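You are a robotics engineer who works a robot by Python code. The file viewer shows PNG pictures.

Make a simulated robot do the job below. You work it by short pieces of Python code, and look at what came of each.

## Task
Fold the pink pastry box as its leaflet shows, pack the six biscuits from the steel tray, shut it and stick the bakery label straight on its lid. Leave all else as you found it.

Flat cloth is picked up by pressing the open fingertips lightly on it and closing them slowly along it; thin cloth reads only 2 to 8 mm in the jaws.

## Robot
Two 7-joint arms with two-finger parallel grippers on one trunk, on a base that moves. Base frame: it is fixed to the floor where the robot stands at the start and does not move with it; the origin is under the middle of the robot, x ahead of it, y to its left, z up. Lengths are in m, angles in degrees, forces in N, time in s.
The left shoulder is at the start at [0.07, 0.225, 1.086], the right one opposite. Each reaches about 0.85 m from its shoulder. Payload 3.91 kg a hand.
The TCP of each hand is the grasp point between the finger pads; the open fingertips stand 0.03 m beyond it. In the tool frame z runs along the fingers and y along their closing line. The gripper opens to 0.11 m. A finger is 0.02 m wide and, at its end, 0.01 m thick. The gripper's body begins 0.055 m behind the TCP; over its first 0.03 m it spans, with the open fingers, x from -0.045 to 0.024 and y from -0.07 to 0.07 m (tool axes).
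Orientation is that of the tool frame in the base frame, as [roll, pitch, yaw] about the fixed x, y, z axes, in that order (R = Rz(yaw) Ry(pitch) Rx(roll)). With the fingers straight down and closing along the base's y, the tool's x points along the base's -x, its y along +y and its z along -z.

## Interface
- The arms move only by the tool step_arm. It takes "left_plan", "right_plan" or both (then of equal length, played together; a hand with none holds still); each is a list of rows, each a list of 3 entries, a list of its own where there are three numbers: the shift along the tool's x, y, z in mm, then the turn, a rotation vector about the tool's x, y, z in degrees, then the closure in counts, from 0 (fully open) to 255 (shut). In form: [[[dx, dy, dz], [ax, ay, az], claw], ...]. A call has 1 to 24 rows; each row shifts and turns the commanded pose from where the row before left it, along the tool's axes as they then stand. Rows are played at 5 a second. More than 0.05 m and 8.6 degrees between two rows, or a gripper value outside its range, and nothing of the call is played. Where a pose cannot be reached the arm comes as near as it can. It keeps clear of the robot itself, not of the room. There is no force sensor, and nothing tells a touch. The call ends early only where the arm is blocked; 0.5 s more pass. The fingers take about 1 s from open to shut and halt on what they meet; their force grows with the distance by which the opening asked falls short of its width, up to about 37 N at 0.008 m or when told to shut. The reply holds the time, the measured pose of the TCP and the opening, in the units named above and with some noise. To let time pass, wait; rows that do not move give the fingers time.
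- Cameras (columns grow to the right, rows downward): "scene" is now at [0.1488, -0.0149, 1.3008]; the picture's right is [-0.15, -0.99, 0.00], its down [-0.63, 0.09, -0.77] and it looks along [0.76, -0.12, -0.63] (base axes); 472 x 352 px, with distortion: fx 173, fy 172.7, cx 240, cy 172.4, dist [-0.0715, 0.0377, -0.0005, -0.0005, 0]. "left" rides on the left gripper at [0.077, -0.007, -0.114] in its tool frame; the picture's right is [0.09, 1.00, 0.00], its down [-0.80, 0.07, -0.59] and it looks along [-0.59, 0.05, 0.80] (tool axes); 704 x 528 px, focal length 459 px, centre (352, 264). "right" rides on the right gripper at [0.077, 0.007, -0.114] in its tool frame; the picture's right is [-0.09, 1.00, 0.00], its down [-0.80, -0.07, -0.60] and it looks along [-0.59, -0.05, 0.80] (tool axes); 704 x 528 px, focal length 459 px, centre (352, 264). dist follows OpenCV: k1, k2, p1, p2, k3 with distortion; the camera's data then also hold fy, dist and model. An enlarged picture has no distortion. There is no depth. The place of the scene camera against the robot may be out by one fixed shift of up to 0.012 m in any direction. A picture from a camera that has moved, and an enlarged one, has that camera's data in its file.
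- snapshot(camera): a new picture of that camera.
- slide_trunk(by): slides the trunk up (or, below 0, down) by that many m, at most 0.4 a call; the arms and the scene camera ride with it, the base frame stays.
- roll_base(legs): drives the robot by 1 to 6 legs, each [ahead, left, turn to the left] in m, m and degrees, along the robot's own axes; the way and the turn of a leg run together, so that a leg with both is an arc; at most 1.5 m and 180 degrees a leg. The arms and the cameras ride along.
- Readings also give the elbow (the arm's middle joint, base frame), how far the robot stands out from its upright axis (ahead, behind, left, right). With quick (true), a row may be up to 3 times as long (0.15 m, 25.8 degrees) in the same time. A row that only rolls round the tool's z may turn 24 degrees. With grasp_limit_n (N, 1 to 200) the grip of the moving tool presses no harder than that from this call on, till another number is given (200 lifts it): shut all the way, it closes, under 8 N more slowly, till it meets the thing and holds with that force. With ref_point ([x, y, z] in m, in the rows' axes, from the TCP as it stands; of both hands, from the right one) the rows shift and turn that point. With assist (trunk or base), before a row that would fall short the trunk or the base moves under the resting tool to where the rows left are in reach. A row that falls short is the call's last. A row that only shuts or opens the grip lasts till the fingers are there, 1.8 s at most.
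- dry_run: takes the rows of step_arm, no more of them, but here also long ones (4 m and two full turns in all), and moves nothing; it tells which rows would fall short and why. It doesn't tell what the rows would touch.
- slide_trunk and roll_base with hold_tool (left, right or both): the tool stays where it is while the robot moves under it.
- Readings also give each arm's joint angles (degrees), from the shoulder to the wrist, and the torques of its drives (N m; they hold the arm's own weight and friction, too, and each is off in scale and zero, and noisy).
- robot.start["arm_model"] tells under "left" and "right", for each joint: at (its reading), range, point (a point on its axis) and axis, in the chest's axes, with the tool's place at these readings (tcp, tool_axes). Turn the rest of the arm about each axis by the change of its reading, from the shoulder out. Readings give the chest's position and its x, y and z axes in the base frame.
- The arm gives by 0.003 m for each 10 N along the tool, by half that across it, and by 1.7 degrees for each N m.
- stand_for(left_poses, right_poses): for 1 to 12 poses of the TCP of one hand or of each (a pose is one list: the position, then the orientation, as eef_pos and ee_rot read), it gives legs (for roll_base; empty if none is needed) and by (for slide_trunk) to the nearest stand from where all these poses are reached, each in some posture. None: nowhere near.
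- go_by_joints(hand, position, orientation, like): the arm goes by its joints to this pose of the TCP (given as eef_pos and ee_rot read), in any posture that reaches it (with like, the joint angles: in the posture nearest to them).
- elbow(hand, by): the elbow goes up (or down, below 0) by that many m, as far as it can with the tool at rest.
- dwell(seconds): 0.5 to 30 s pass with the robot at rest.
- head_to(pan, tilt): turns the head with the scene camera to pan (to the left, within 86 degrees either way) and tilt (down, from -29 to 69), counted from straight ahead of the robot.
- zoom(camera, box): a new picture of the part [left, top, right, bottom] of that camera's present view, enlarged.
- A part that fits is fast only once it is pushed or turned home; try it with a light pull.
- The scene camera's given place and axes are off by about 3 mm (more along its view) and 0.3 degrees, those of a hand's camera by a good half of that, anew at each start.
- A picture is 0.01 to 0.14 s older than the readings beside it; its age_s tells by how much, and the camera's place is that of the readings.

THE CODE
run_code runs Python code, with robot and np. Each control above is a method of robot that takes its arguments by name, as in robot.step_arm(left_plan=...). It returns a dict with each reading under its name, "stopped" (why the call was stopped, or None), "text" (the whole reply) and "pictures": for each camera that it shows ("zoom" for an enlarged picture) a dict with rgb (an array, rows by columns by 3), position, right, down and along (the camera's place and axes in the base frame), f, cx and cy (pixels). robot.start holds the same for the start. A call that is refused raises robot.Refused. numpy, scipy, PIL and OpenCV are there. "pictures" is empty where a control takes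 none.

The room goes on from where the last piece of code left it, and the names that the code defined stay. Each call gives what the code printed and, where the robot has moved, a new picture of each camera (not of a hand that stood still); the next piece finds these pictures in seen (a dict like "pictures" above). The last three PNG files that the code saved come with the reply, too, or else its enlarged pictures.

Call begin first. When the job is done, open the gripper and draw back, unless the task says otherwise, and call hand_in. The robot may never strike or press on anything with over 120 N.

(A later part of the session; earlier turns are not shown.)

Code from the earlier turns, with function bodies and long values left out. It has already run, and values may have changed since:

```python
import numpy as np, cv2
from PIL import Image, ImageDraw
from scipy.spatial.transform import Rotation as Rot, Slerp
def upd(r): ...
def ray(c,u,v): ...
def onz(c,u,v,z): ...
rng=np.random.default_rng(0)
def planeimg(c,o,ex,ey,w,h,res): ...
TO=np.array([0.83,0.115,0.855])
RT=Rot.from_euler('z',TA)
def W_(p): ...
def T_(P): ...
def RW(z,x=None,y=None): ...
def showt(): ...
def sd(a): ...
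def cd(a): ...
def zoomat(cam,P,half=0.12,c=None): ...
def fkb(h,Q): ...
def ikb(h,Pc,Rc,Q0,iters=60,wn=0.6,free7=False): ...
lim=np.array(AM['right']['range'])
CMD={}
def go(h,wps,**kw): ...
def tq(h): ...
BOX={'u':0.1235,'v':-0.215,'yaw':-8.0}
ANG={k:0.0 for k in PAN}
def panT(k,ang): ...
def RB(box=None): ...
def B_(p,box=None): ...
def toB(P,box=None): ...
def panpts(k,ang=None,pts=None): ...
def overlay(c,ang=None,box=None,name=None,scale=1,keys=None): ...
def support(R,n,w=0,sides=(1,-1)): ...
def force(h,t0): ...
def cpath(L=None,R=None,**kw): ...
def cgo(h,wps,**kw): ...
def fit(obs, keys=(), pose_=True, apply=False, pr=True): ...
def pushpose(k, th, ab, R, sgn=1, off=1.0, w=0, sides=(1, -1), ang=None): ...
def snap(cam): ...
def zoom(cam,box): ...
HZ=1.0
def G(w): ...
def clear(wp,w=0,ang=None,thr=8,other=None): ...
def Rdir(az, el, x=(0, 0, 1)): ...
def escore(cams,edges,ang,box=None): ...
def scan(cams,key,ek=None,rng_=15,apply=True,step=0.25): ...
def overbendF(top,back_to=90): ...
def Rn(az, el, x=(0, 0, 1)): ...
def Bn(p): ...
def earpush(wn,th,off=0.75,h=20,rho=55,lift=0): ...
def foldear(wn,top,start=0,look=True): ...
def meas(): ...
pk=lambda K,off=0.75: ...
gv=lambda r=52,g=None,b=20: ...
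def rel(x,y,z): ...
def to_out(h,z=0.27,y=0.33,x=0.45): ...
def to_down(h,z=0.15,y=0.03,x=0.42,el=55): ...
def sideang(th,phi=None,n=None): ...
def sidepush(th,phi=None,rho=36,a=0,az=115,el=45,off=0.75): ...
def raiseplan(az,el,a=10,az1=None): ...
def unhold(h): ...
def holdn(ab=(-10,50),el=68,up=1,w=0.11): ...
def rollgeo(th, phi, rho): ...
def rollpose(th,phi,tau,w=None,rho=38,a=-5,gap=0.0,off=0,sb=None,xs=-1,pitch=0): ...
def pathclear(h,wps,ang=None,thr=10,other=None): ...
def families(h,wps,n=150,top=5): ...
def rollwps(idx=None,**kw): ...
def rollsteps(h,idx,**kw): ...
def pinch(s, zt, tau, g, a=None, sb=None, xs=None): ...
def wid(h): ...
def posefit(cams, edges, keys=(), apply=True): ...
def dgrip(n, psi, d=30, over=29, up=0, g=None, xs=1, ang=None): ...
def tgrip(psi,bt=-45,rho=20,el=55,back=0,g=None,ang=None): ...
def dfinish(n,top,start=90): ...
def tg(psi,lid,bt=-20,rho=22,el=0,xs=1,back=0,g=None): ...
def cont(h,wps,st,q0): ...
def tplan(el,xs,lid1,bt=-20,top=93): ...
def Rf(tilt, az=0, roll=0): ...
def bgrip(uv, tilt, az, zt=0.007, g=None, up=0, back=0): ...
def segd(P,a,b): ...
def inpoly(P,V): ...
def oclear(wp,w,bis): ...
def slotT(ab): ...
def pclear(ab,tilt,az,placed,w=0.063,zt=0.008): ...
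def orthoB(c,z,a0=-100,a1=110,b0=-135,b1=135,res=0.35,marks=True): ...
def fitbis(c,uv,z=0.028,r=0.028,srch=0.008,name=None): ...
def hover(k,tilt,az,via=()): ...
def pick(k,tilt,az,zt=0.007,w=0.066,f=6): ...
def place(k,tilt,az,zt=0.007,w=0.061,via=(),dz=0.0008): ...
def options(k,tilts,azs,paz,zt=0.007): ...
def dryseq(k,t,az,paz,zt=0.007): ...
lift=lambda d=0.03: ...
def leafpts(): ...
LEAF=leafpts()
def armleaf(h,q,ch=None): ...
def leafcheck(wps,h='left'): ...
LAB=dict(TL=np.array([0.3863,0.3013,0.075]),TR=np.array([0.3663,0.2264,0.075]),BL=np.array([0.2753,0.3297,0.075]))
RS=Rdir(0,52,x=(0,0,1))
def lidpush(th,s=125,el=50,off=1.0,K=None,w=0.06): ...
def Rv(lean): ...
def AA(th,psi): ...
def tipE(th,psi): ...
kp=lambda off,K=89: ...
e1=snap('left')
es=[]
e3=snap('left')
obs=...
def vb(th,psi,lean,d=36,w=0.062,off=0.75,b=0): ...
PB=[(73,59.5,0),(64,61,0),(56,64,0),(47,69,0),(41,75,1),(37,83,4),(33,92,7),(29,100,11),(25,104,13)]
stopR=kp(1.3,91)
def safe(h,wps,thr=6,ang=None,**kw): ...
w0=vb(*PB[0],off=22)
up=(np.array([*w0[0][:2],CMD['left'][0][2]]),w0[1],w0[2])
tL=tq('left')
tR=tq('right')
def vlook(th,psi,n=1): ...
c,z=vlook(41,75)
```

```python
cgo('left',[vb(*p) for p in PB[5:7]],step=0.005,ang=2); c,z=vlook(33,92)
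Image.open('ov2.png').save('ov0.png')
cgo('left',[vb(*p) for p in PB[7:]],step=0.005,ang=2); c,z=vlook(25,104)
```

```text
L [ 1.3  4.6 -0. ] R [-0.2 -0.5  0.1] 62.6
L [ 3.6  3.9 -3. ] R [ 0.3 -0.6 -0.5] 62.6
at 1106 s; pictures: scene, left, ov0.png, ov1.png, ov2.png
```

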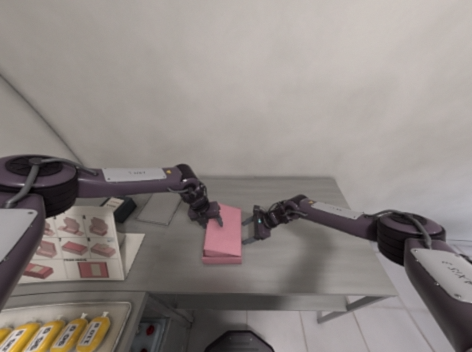

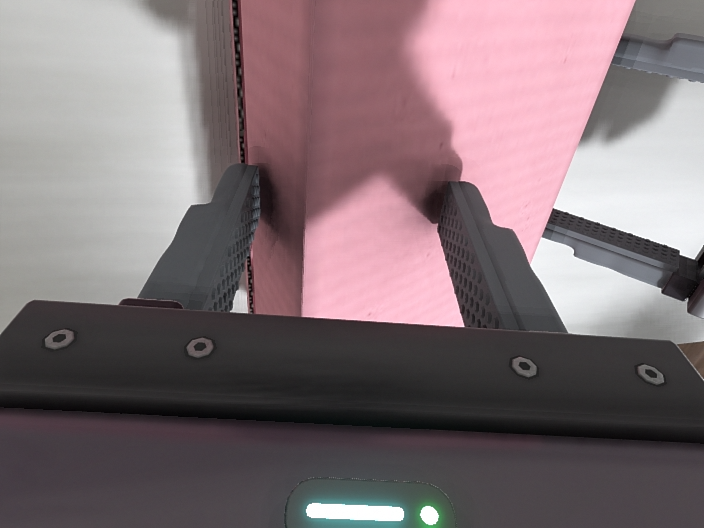

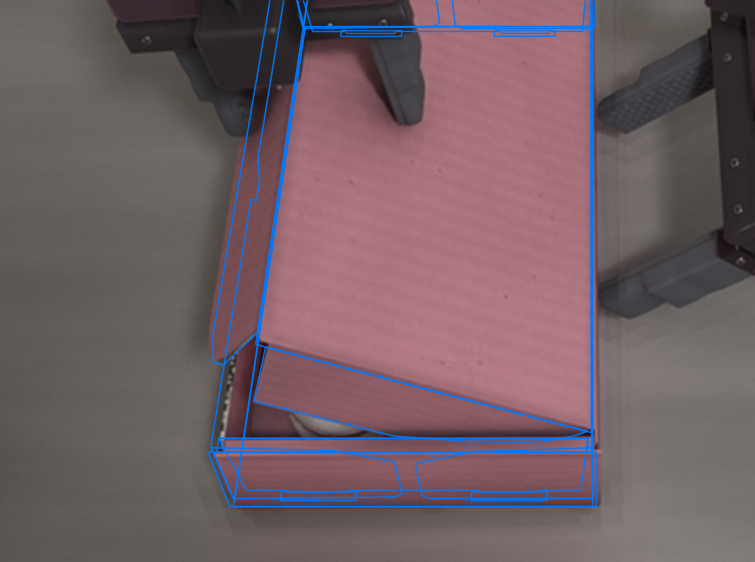

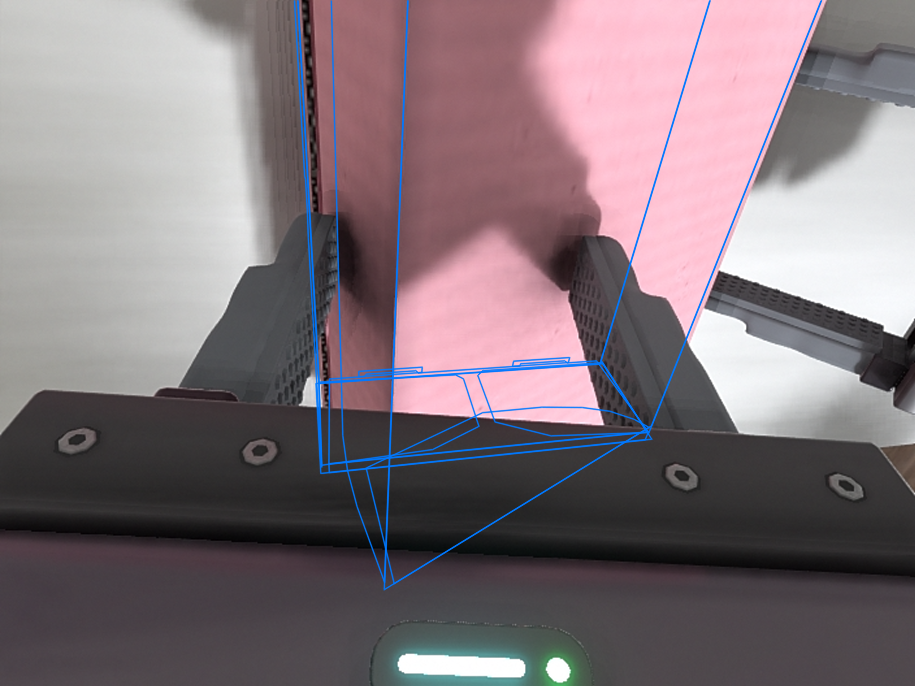

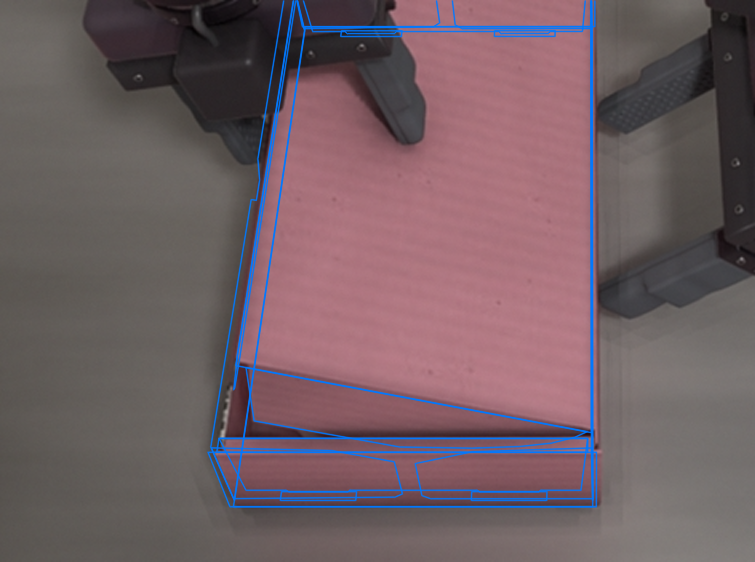

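```python
z0=zoom('left',[160,0,340,135])
BOX['v']-=0.002
cgo('left',[vb(25,104,13,off=-0.5)],step=0.002); upd(robot.dwell(seconds=0.6))
z1=zoom('left',[160,0,340,135]); c=snap('left')
Image.fromarray(np.hstack([z0['rgb'],z1['rgb']])).save('o1.png'); overlay(z1,AA(25,104),name='ov1.png',scale=1.2)
print(toB(c['position']).round(1)); print('L',force('left',tL),'R',force('right',tR))
```

```text
[-74.6  78.7 233.1]
L [ 5.5  4.  -1. ] R [ 0.3 -0.2 -0.6]
at 1107 s; pictures: scene, o1.png, ov1.png
```

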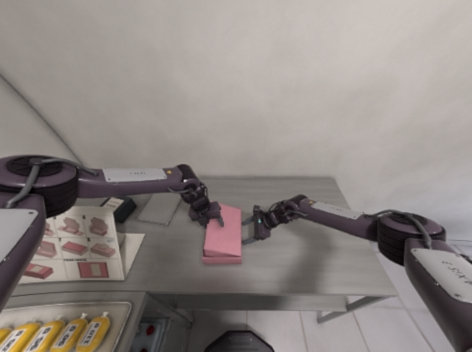

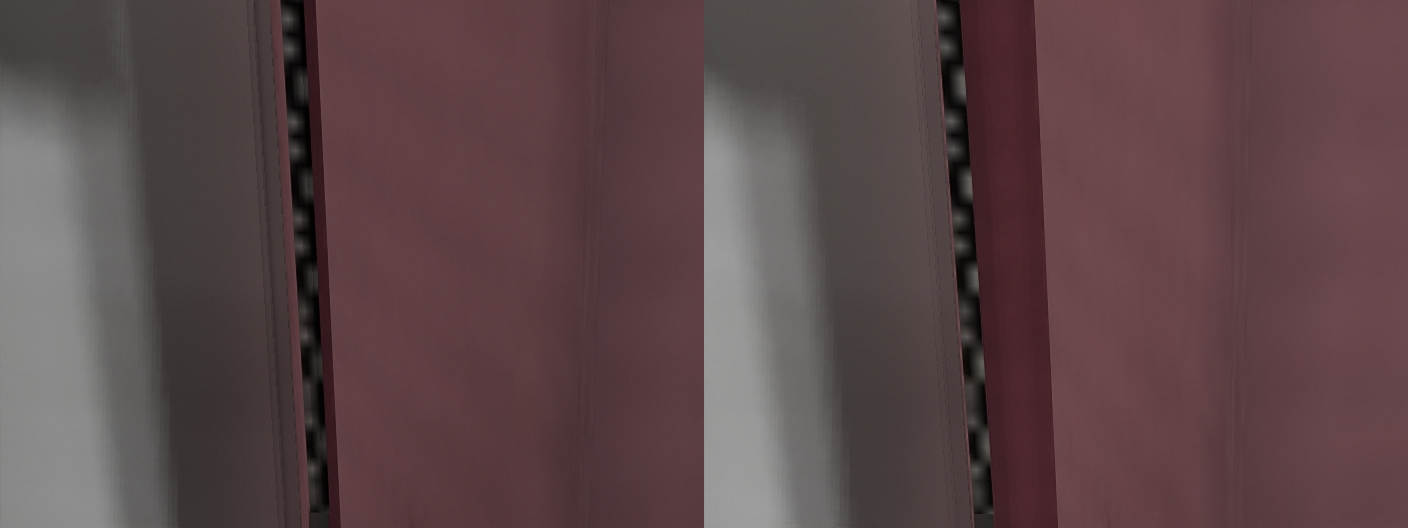

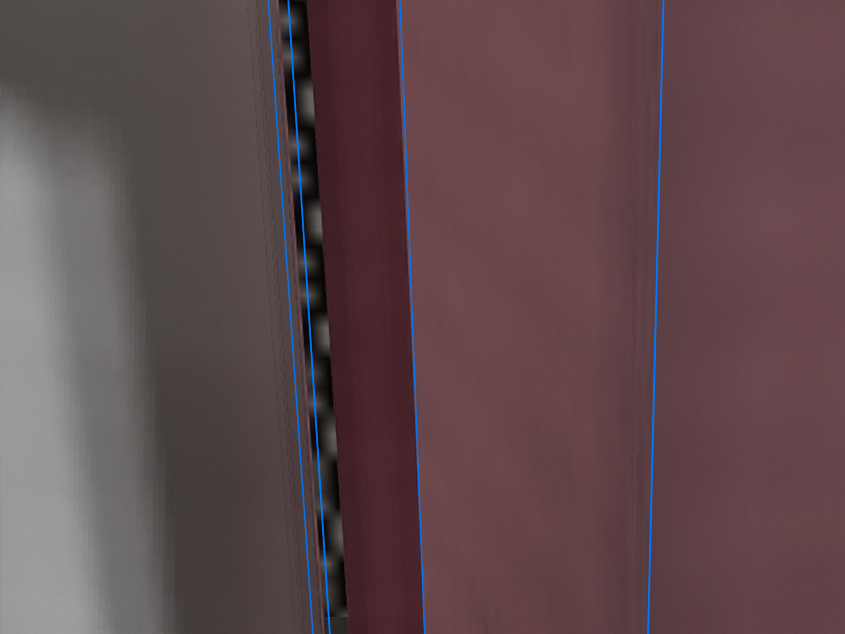

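```python
cgo('left',[vb(21,103,16,off=-0.5),vb(18,101,17,off=-0.5),vb(16.5,99,17.5,off=-0.5)],step=0.003,ang=2); c,z=vlook(16.5,99)
z1=zoom('left',[160,0,340,135]); Image.fromarray(z1['rgb']).save('o1.png')
```

```text
L [1.8 3.9 0.1] R [ 0.4 -0.3 -0.4] 62.2
at 1110 s; pictures: scene, left, ov1.png, ov2.png, o1.png
```

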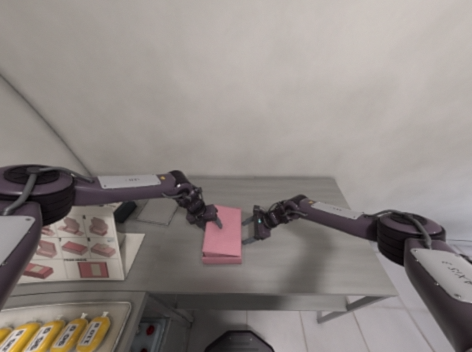

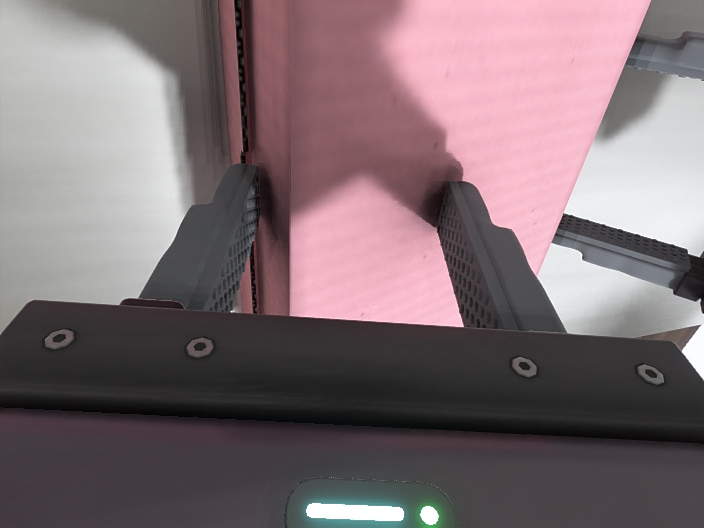

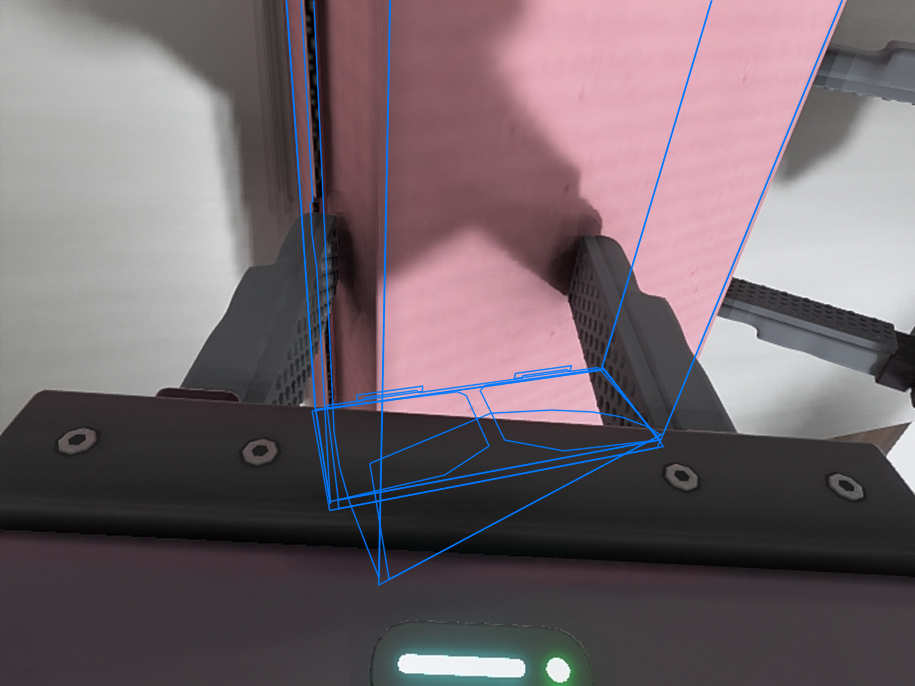

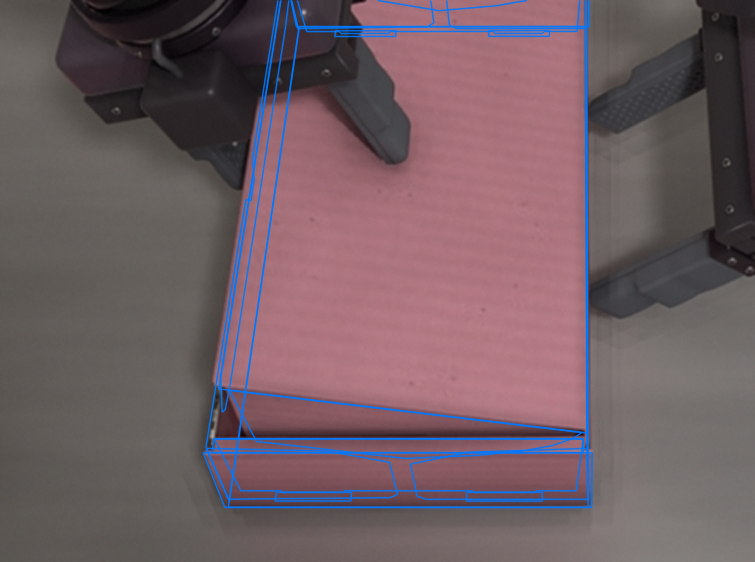

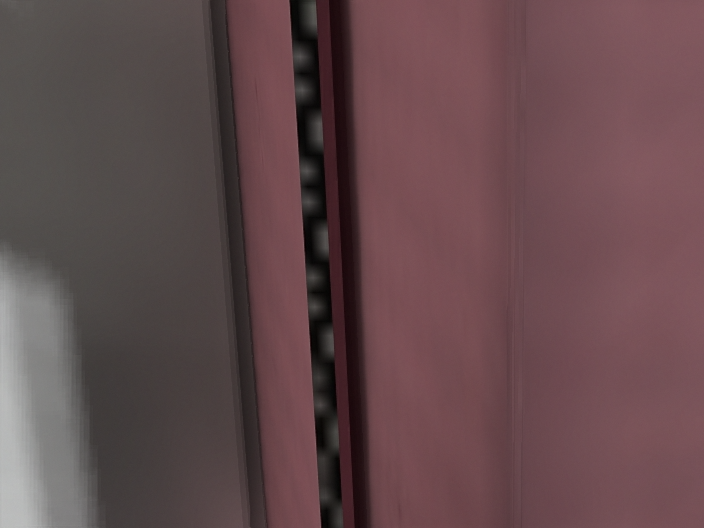

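```python
p,R=CMD['left']; w=0.062
ft=toB(p+R.apply([0,-w/2,0.0305])); rt=toB(p+R.apply([0,w/2,0.0305])); print('front tip',ft.round(1),'rear tip',rt.round(1))
da=-84-ft[0]
p1=p+RB().apply([da/1000,0,0]); cgo('left',[(p1,None,None)],step=0.003); upd(robot.dwell(seconds=0.5)); print('L',force('left',tL))
dz=(rt[2]-63)/1000
cgo('left',[(p1-[0,0,dz*0.5],None,None)],step=0.003); upd(robot.dwell(seconds=0.5)); print('L',force('left',tL))
cgo('left',[(p1-[0,0,dz],None,None)],step=0.003); c,z=vlook(2.5,91)
```

```text
front tip [-70.6   0.   64.3] rear tip [-11.5   0.   82.9]
L [1.7 1.5 1.7]
L [ 5.9  0.4 -1.6]
L [ 3.3  3.3 -0. ] R [ 0.3  0.3 -0.4] 62.1
at 1115 s; pictures: scene, left, ov1.png, ov2.png
```

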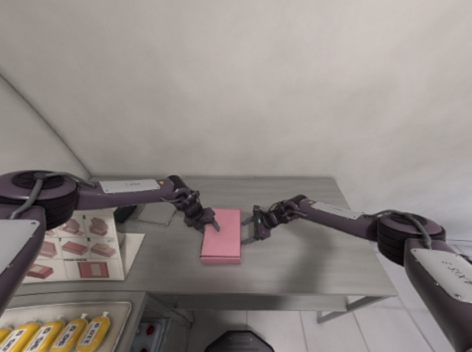

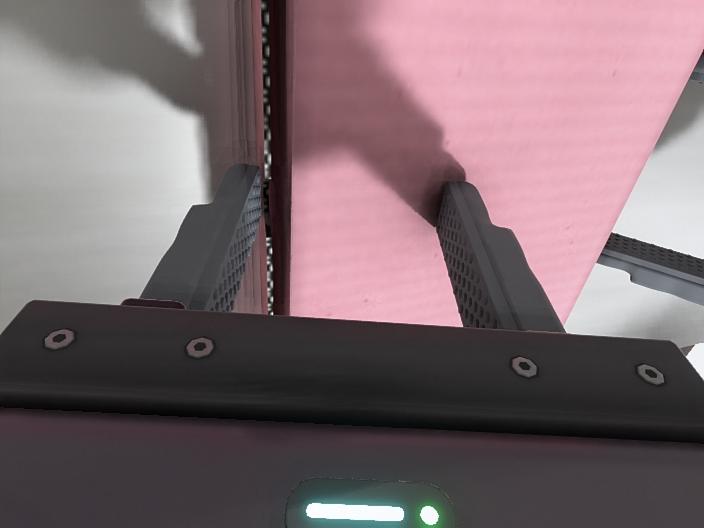

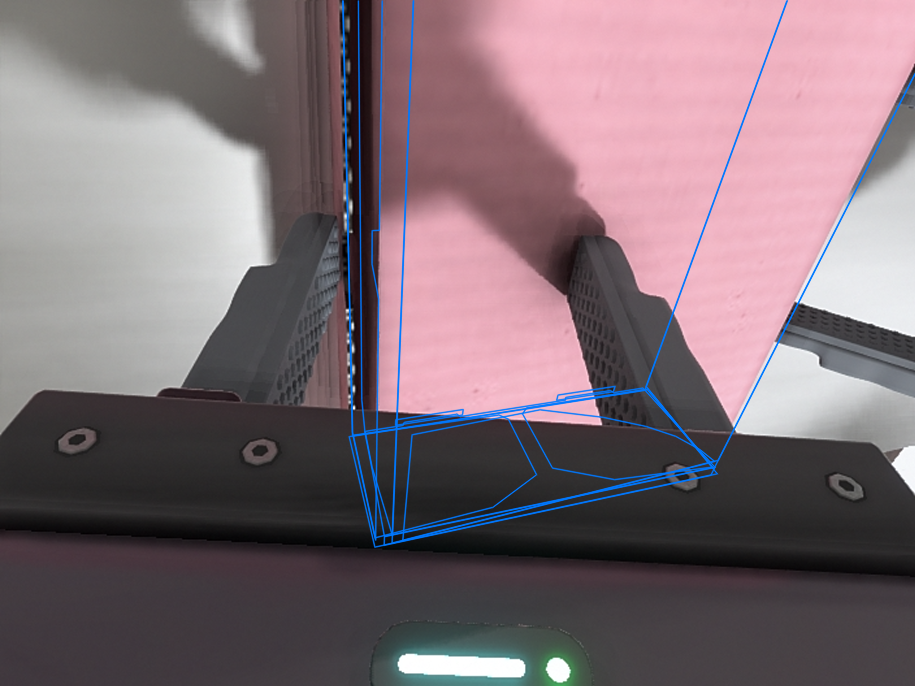

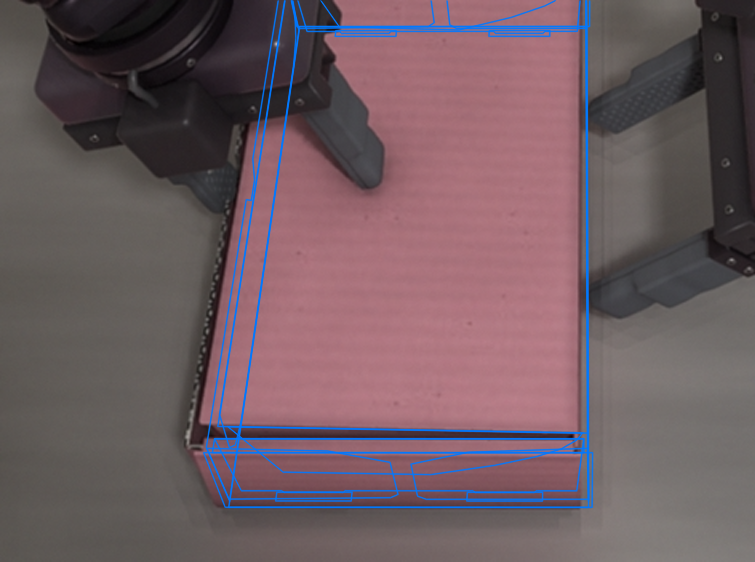

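```python
p2=CMD['left'][0]+RB().apply([-0.001,0,-0.0045]); cgo('left',[(p2,None,None)],step=0.002); upd(robot.dwell(seconds=0.6)); print('L',force('left',tL))
go('left',[(None,None,G(0.07))]); 
cgo('left',[(p2+[0,0,0.012],None,None)],step=0.003); cgo('left',[(p2+[0,0,0.05],None,None)],step=0.012)
cgo('left',[(B_([-75,95,150]),Rv(8),G(0.11))]); upd(robot.dwell(seconds=1))
BOX['v']+=0.004; ANG.update(K=90.5,lid=89.5,tuck=88,F=87)
f1=snap('left'); scan([f1],'F'); overlay(f1,name='ov1.png',scale=1.5); z=zoomat('scene',B_([0,-20,40]),0.13); Image.fromarray(cv2.resize(z['rgb'],None,fx=2,fy=2,interpolation=cv2.INTER_CUBIC)).save('o1.png')
```

```text
L [ 4.2  1.  -2.1]
F 84.5 peak 19.5 med 3.0 per cam [(84.5, 20)]
at 1123 s; pictures: scene, left, ov1.png, o1.png
```

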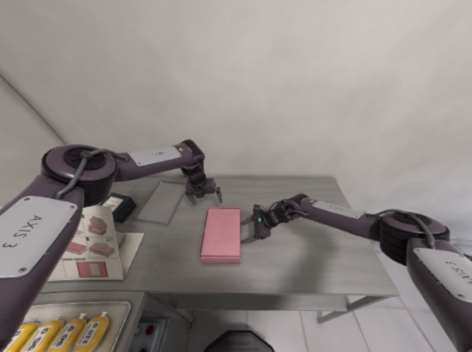

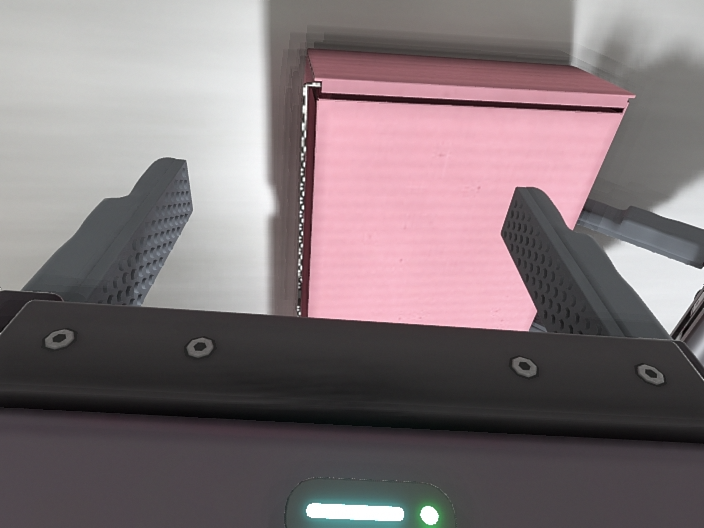

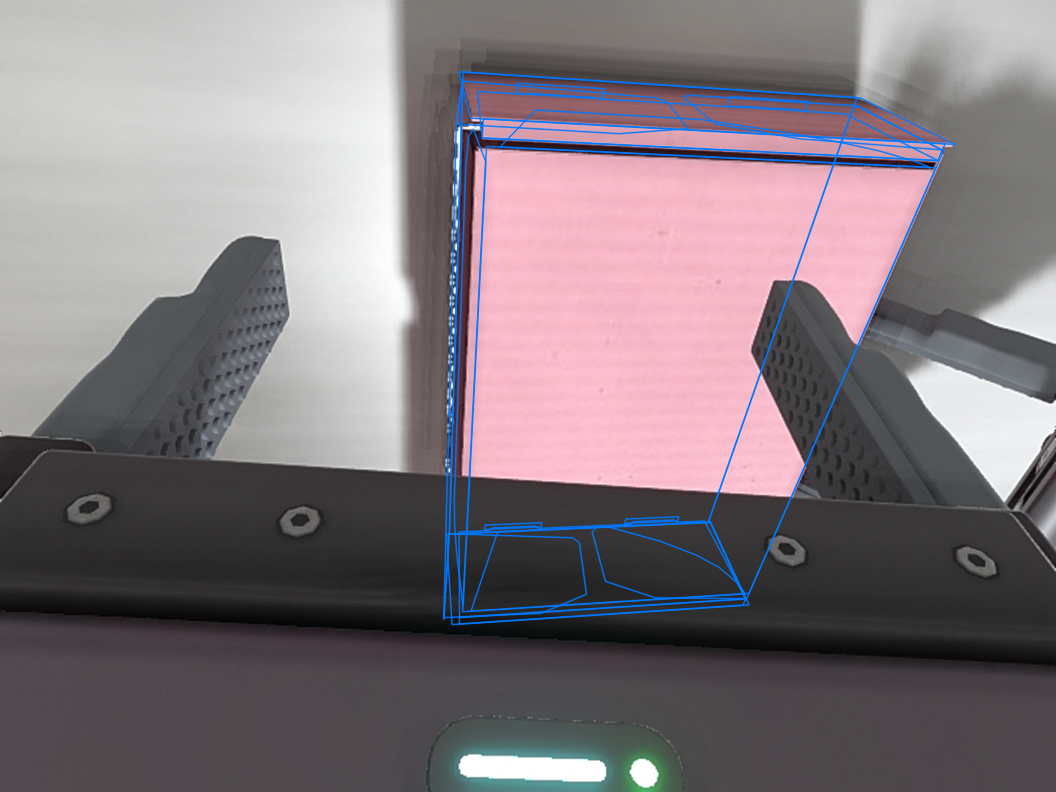

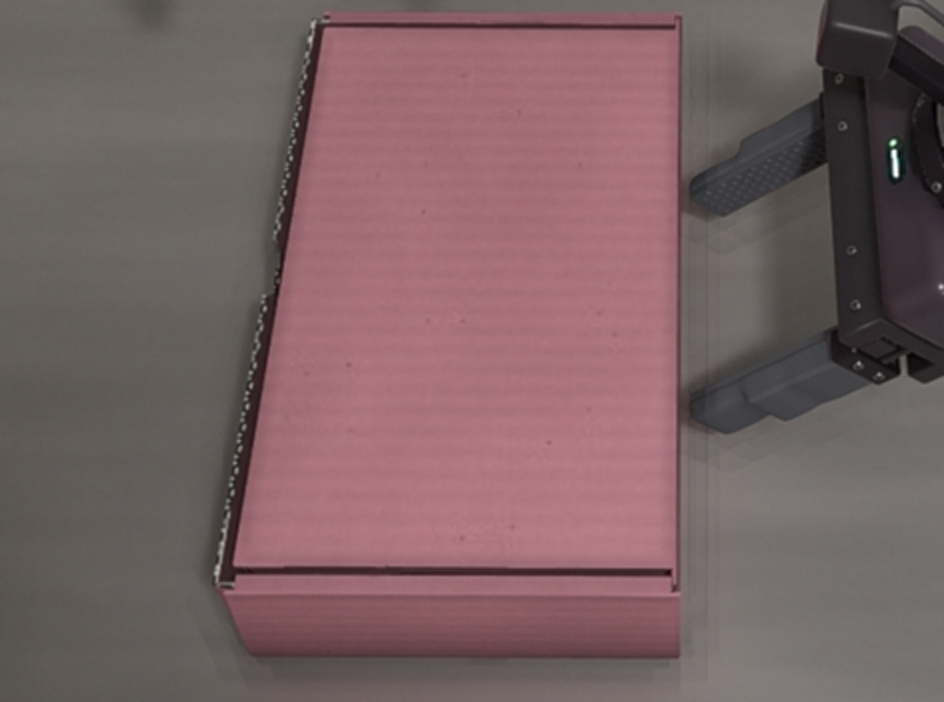

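```python
c=snap('right'); overlay(c,name='ov0.png',scale=1.2)
RK2=Rdir(180,50,x=(0,0,1)); k2=lambda off:(pushpose('K',91,(76+22,0),RK2,sgn=1,off=off,w=0.08)[0],RK2,None)
print(clear(k2(1.2),0.08,thr=10))
fp=lambda th,off=0.75:(pushpose('F',th,(-76-49,0),RS,sgn=1,off=off,w=0.09)[0],RS,G(0.09))
pre=(fp(84.5,25)[0]+[0,0,0.04],RS,G(0.09))
safe('left',[(B_([-130,50,135]),Rdir(45,68,x=(0,0,1)),G(0.09)),pre,fp(84.5,8)],thr=5)
cgo('right',[k2(5),k2(1.2)],step=0.006); tL=tq('left'); tR=tq('right')
cgo('left',[fp(84.5),fp(89.5)],step=0.002); upd(robot.dwell(seconds=0.6)); print('L',force('left',tL),'R',force('right',tR))
cgo('left',[fp(89.5,10)],step=0.004); upd(robot.dwell(seconds=0.6))
c=snap('left'); scan([c],'F'); overlay(c,name='ov1.png',scale=1.3); z=zoomat('scene',B_([0,-20,40]),0.13); overlay(z,name='ov2.png',scale=2)
```

```text
{'f+:K': 0.3, 'f-:K': 0.3}
L [-0.2  0.5  0.3] R [-0.4 -0.6  0.6]
F 91.0 peak 34.9 med 2.9 per cam [(91.0, 35)]
at 1132 s; pictures: scene, right, left, ov0.png, ov1.png, ov2.png
```

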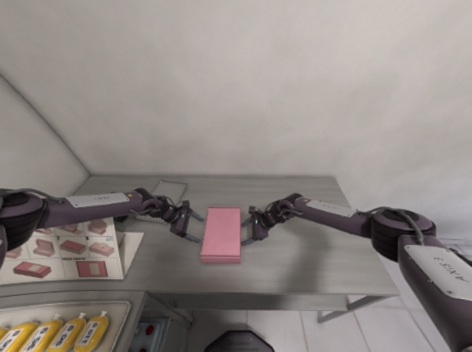

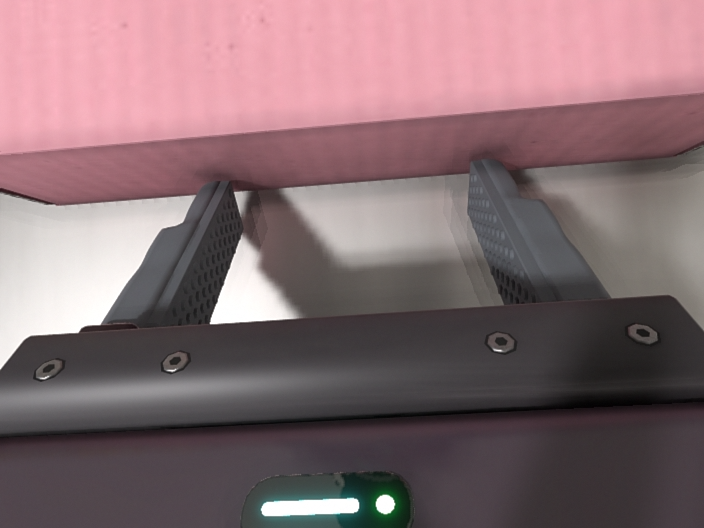

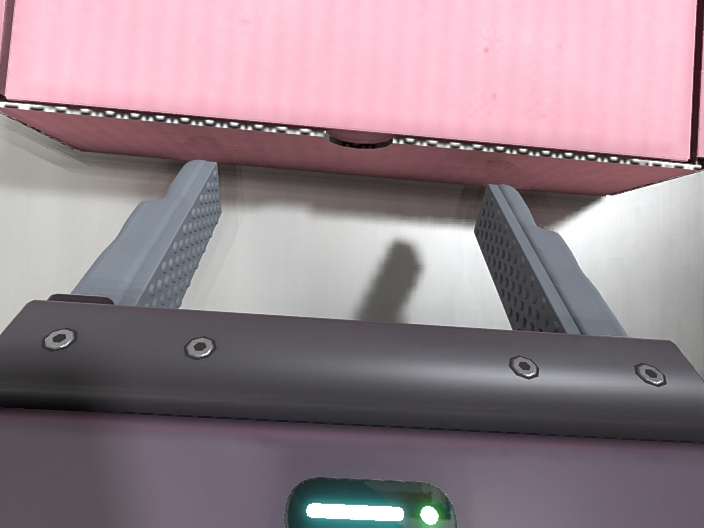

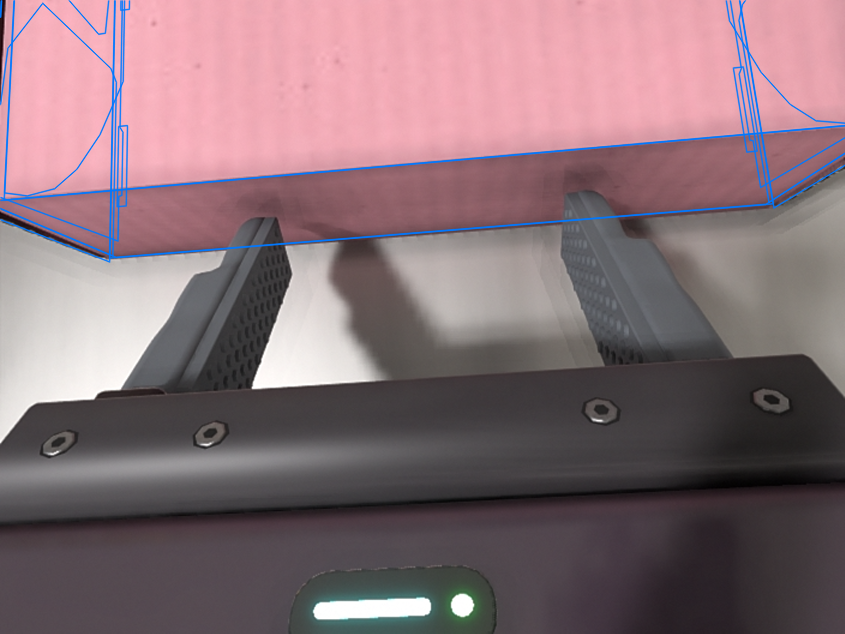

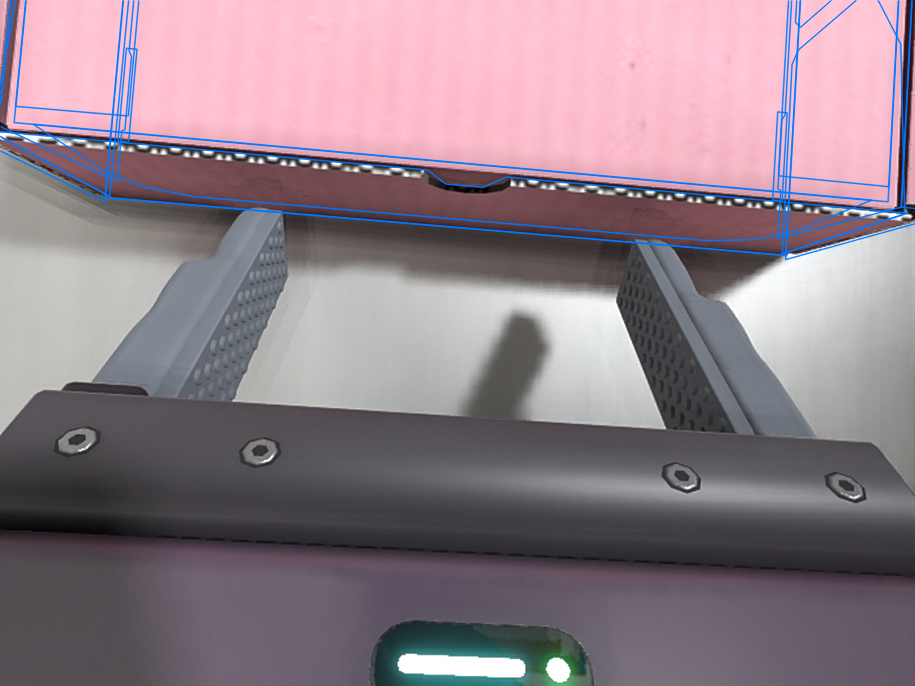

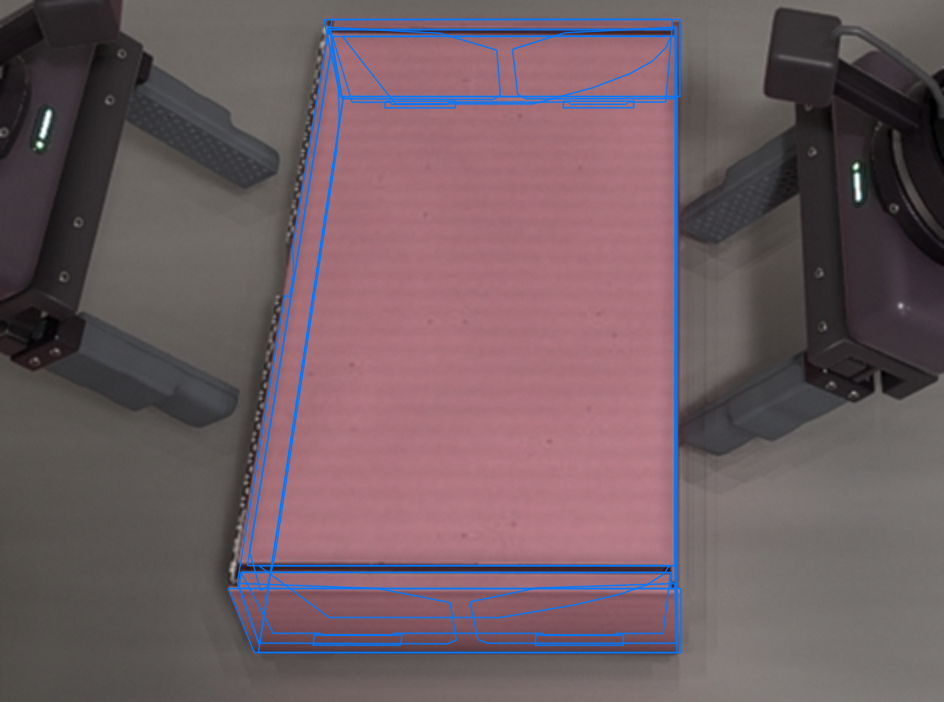

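```python
ANG.update(F=90,K=90,lid=90,tuck=89); BOX['v']-=0.0005
cpath(L=[(CMD['left'][0]+RB().apply([-0.025,0,0.06]),None,None),(W_([0.20,-0.12,0.22]),Rf(25,-50),G(0.03))],R=[(CMD['right'][0]+RB().apply([0.03,0,0.05]),None,None),(W_([0.18,-0.56,0.25]),RW([0.3,0.35,-0.9],x=[0,1,0.3]),None)])
upd(robot.head_to(pan=35,tilt=42)); showt()
s=snap('scene'); zf=zoomat('scene',W_([0.062,0.215,0.04]),0.055,c=s); Image.fromarray(cv2.resize(zf['rgb'],None,fx=2,fy=2,interpolation=cv2.INTER_CUBIC)).save('o1.png')
E1=(LAB['TL']-LAB['BL']); E1/=np.linalg.norm(E1); E2=np.array([-E1[1],E1[0],0]); LAB['BR']=LAB['TR']-(LAB['TL']-LAB['BL']); print(LAB['BR'],E1)
def lgrip(ins=0.024,dip=4,xs=1,s=0.0115,daz=0,dz=0,g=None):
    e2=E2*cd(daz)-E1*sd(daz); e1=E1*cd(daz)+E2*sd(daz)
    R=RW(e2*cd(dip)+np.array([0,0,-sd(dip)]),x=xs*e1)
    P=LAB['BR']+E1*s+E2*0.012+[0,0,dz]
    return (W_(P)-R.apply([0,0,0.0305-(ins-0.012)]),R,g)
def armpts(h,Q,st):
    u,v,z,hd=st; c=W_([u,v,z]); C=(RT*Rot.from_euler('z',hd,degrees=True)).as_matrix()
    P,RR,pts,axs=fkb(h,np.atleast_2d(Q)); return [np.array([T_(c+C@x) for x in list(pp)+[p]]) for pp,p in zip(pts,P)]
def armenv(P):
    lf=min(segd(LEAF,a,b).min() for a,b in zip(P[2:6],P[3:7]))
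    S_=np.vstack([a+(b-a)*t for a,b in zip(P[2:5],P[3:6]) for t in np.linspace(0,1,12)])
    tb=np.hypot(np.maximum(-S_[:,0],0),np.maximum(S_[:,2],0)).min()
    return round(lf*1000),round(tb*1000)
def fam(h,wps,st,n=40):
    u,v,z,hd=st; c=W_([u,v,z]); C=(RT*Rot.from_euler('z',hd,degrees=True)).as_matrix(); Q=rng.uniform(lim[:,0],lim[:,1],(n,7)); mm=np.full(n,99.); tr=[]
    for i,w in enumerate(wps):
        Q,e,mg,pts=ikb(h,C.T@(w[0]-c),C.T@w[1].as_matrix(),Q,iters=50 if i==0 else 22); mm=np.minimum(mm,np.where(e<1.5e-3,mg,-1-e*100)); tr.append(Q.copy())
    return mm,tr
res=[]
for st in [(-0.30,v,z,hd) for v in (-0.32,-0.42,-0.52) for z in (0.30,0.40) for hd in (-20,0,25)]:
    for xs in (1,-1):
        mm,tr=fam('left',[lgrip(xs=xs,ins=-0.05),lgrip(xs=xs)],st,n=24); best=None
        for j in np.where(mm>8)[0]:
            env=armenv(armpts('left',tr[-1][j],st)[0]); sc=min(mm[j]*4,env[0],env[1]*1.2)
            if best is None or sc>best[0]: best=(round(sc),st,xs,round(mm[j]),env,tr[-1][j].round(0),armpts('left',tr[-1][j],st)[0][3].round(2))
        if best: res.append(best)
for r in sorted(res,key=lambda r:-r[0])[:16]: print(*r)
```

```text
left T [ 0.1999 -0.1211  0.222 ] x [ 0.59 -0.69  0.43] y [-0.76 -0.65  0.  ] z [ 0.28 -0.32 -0.9 ] w 0.0306 q [100.0, 63.0, -114.7, 108.3, -48.4, 1.7, -95.0]
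right T [ 0.178  -0.5605  0.2495] x [-0.02  0.93  0.36] y [ 0.96 -0.09  0.28] z [ 0.29  0.34 -0.89] w 0.0796 q [89.6, 68.7, -97.2, 113.9, -56.2, -0.8, -134.1]
t 1136.8 chestT [-0.3069 -0.3415  0.5252] hdg -36.1
[0.2553 0.2548 0.075 ] [ 0.9688 -0.2479  0.    ]
5 (-0.3, -0.32, 0.3, -20) 1 21 (5, 32) [17.  6. 42. 91. 54. -8. 72.] [-0.05 -0.12  0.02]
5 (-0.3, -0.32, 0.3, -20) -1 21 (5, 32) [  15.    8.   40.   90.   56.  -10. -106.] [-0.06 -0.11  0.02]
5 (-0.3, -0.32, 0.3, 0) 1 16 (5, 60) [29. -0. 17. 75. 61. -3. 75.] [-0.07 -0.09  0.05]
5 (-0.3, -0.32, 0.3, 0) -1 16 (5, 59) [  29.    1.   15.   74.   62.   -4. -104.] [-0.07 -0.08  0.05]
5 (-0.3, -0.32, 0.3, 25) 1 20 (5, 90) [  81.   10. -108.   42.  -48.  -77. -113.] [-0.08  0.07  0.25]
5 (-0.3, -0.32, 0.3, 25) -1 18 (5, 90) [  71.   18. -100.   50.   22.  -83.    1.] [-0.12  0.1   0.2 ]
5 (-0.3, -0.32, 0.4, -20) 1 21 (5, 90) [14.  6. 43. 75. 53.  0. 87.] [-0.06 -0.12  0.12]
5 (-0.3, -0.32, 0.4, -20) -1 12 (5, 90) [ 10.  79. -54.  81.  14. -92.  31.] [-0.04  0.13  0.33]
5 (-0.3, -0.32, 0.4, 0) 1 16 (5, 90) [29.  0. 19. 57. 59.  6. 89.] [-0.07 -0.09  0.15]
5 (-0.3, -0.32, 0.4, 0) -1 17 (5, 90) [ 29.   1.  18.  57.  60.   5. -89.] [-0.07 -0.08  0.15]
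5 (-0.3, -0.32, 0.4, 25) 1 18 (5, 90) [  67.    1. -112.   20.  -22.  -70. -128.] [-0.08  0.01  0.28]
5 (-0.3, -0.32, 0.4, 25) -1 22 (5, 90) [  67.    3. -109.   24.  -12.  -73.   42.] [-0.09  0.03  0.28]
5 (-0.3, -0.42, 0.3, -20) 1 30 (5, 42) [ 16.  18.  49.  78.  45. -12.  80.] [-0.04 -0.16  0.04]
5 (-0.3, -0.42, 0.3, -20) -1 22 (5, 90) [  73.   96. -105.   82.  -23.  -78.   55.] [-0.07  0.06  0.3 ]
5 (-0.3, -0.42, 0.3, 0) 1 10 (5, 43) [ 35.  48. -45.  60.  63. -59. 130.] [-0.1   0.02  0.14]
5 (-0.3, -0.42, 0.3, 0) -1 23 (5, 90) [  79.   64. -106.   70.  -22.  -79.   47.] [-0.09  0.07  0.27]
at 1137 s; pictures: scene, right, left, o1.png
```

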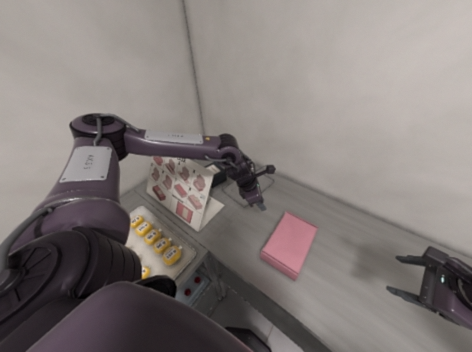

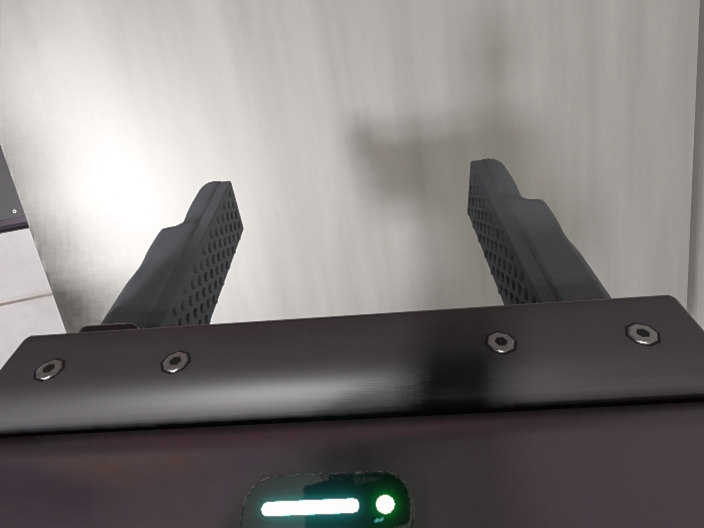

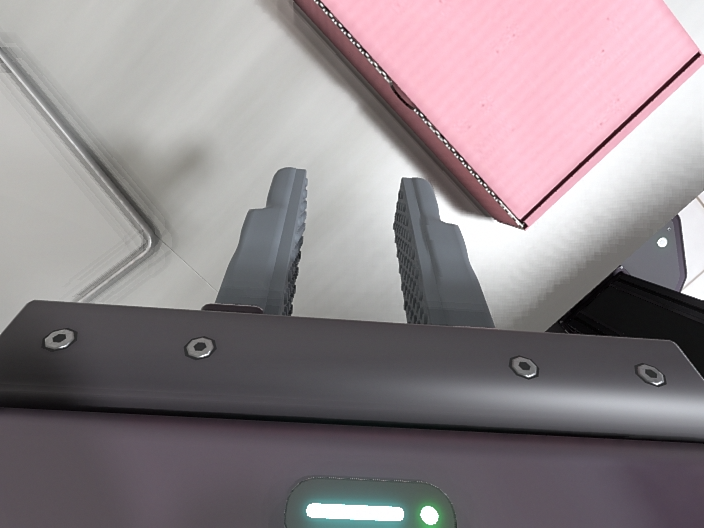

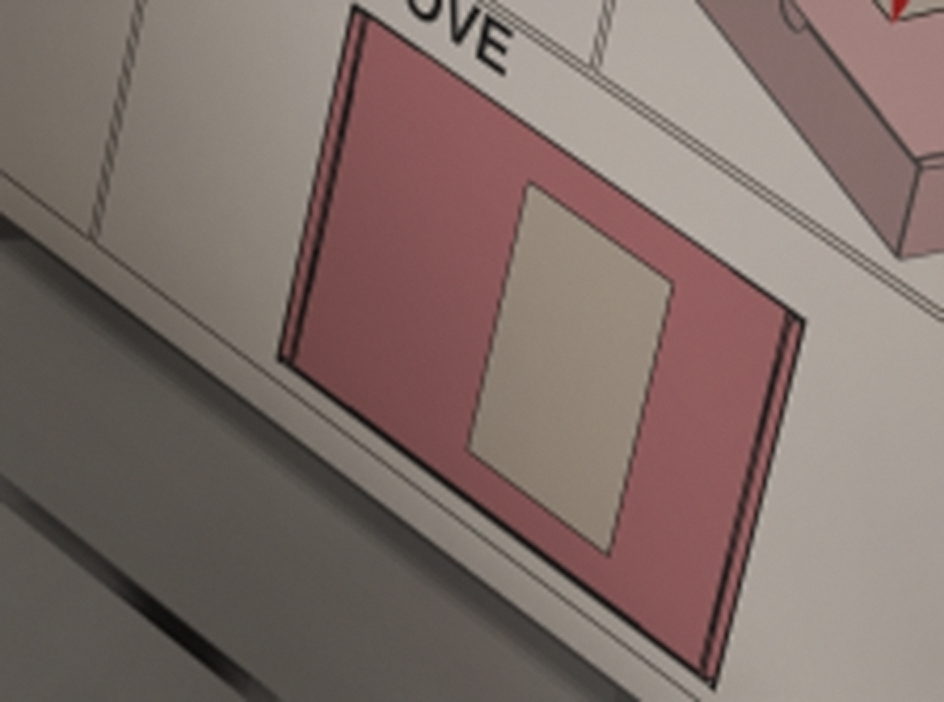

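```python
gs=[]
for wps in ([(W_([0.28,-0.08,0.21]),Rf(30,20),G(0.11)),(W_([0.27,0.0,0.17]),Rf(52,80),None)],[(W_([0.34,0.09,0.16]),Rf(48,105),None)]):
    lc=leafcheck(wps); t=go('left',wps,dry=True)['text']; print(lc,t[:160])
    if lc['arm_axis']>90 and lc['hand']>35 and 'every row' in t:
        cgo('left',wps); upd(robot.dwell(seconds=0.6)); gs.append(snap('left'))
Image.fromarray(np.hstack([g['rgb'] for g in gs])).save('o1.png'); showt()
```

```text
{'arm_axis': 107, 'hand': 49, 'q': array([  90.,   11., -137.,   59.,  -84.,  -15.,   44.])} every row is in reach
{'arm_axis': 90, 'hand': 34, 'q': array([  75.,    2., -147.,    5.,  -83.,   12.,   26.])} left hand would fall short: row 3, 4, 5 (row 3: joint 3, 5 at its end (1 is at the shoulder); short by 0.006 m and 1.0 degrees; another posture of the arm reach
left T [ 0.2703 -0.0021  0.1718] x [0.11 0.61 0.79] y [ 0.99 -0.17 -0.  ] z [ 0.13  0.77 -0.62] w 0.1099 q [94.5, 11.7, -139.7, 64.2, -83.9, -12.6, 46.4]
right T [ 0.1796 -0.562   0.2499] x [-0.02  0.93  0.36] y [ 0.96 -0.09  0.28] z [ 0.29  0.34 -0.89] w 0.0796 q [95.6, 68.8, -101.7, 114.9, -56.3, 0.9, -132.4]
t 1143.0 chestT [-0.3055 -0.3419  0.5128] hdg -36.1
at 1143 s; pictures: scene, left, o1.png
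```

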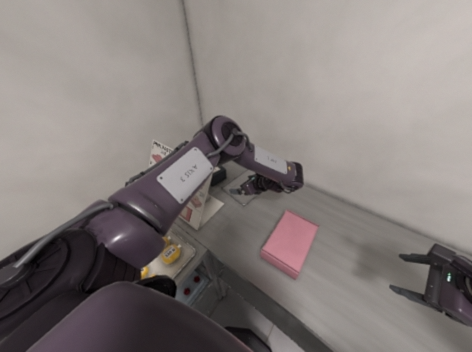

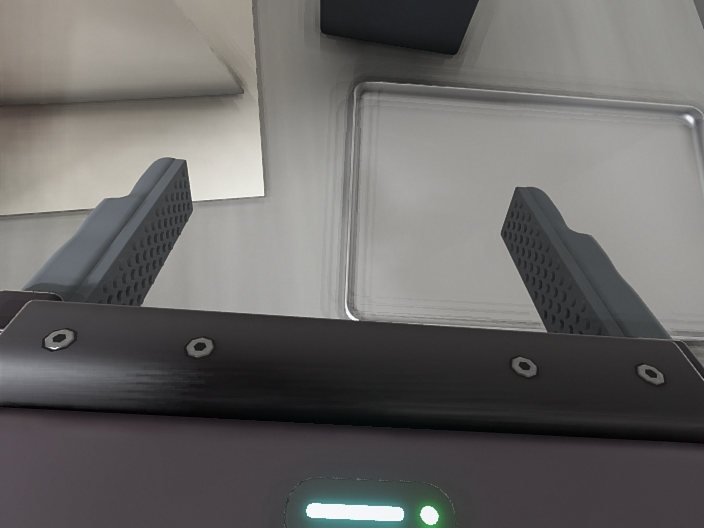

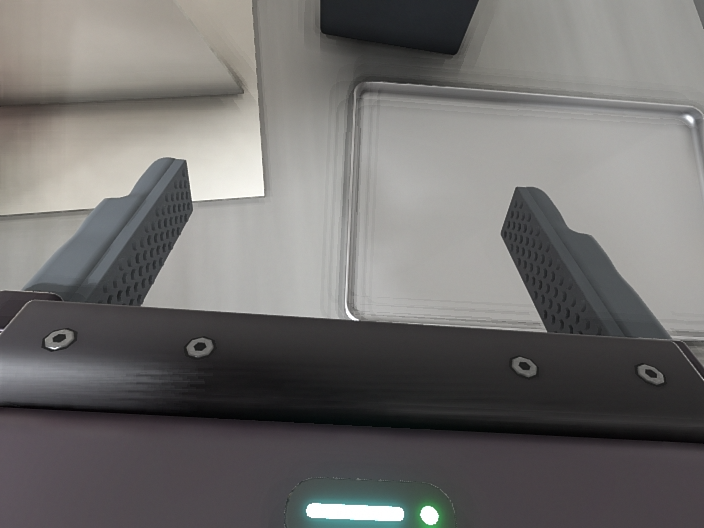

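```python
g=gs[0]
tip=T_(onz(g,243,93,TO[2]+0.002)); b2=T_(onz(g,5,105,TO[2]+0.002)); print(tip.round(3),b2.round(3),[T_(onz(g,*p,TO[2]+0.002)).round(3) for p in ((265,195),(5,214),(253,2))])
o,d=ray(g,178,0); o=T_(o); d=RT.inv().apply(d); print('hyp',(o+d*(tip[1]-o[1])/d[1]).round(3))
im=planeimg(g,W_([0.06,tip[1],0.16]),RT.apply([1,0,0]),np.array([0,0,-1.]),0.24,0.17,0.0004); Image.fromarray(cv2.convertScaleAbs(im,alpha=1.8,beta=-130)).save('o1.png')
wps=[(W_([0.25,0.0,0.175]),Rf(64,76),None)]; lc=leafcheck(wps); print(lc,go('left',wps,dry=True)['text'][:200])
```

```text
[0.221 0.177 0.002] [0.054 0.18  0.002] [array([0.231, 0.094, 0.002]), array([0.06 , 0.096, 0.002]), array([0.234, 0.259, 0.002])]
hyp [0.199 0.177 0.088]
{'arm_axis': 95, 'hand': 44, 'q': array([  94.,    8., -147.,   69.,  -84.,  -18.,   53.])} left hand would fall short: row 2, 3 (row 2: joint 3, 5 at its end (1 is at the shoulder); short by 0.004 m and 2.0 degrees; another posture of the arm reaches the last pose; with assist the robot loo
at 1143 s; pictures: scene, o1.png
```

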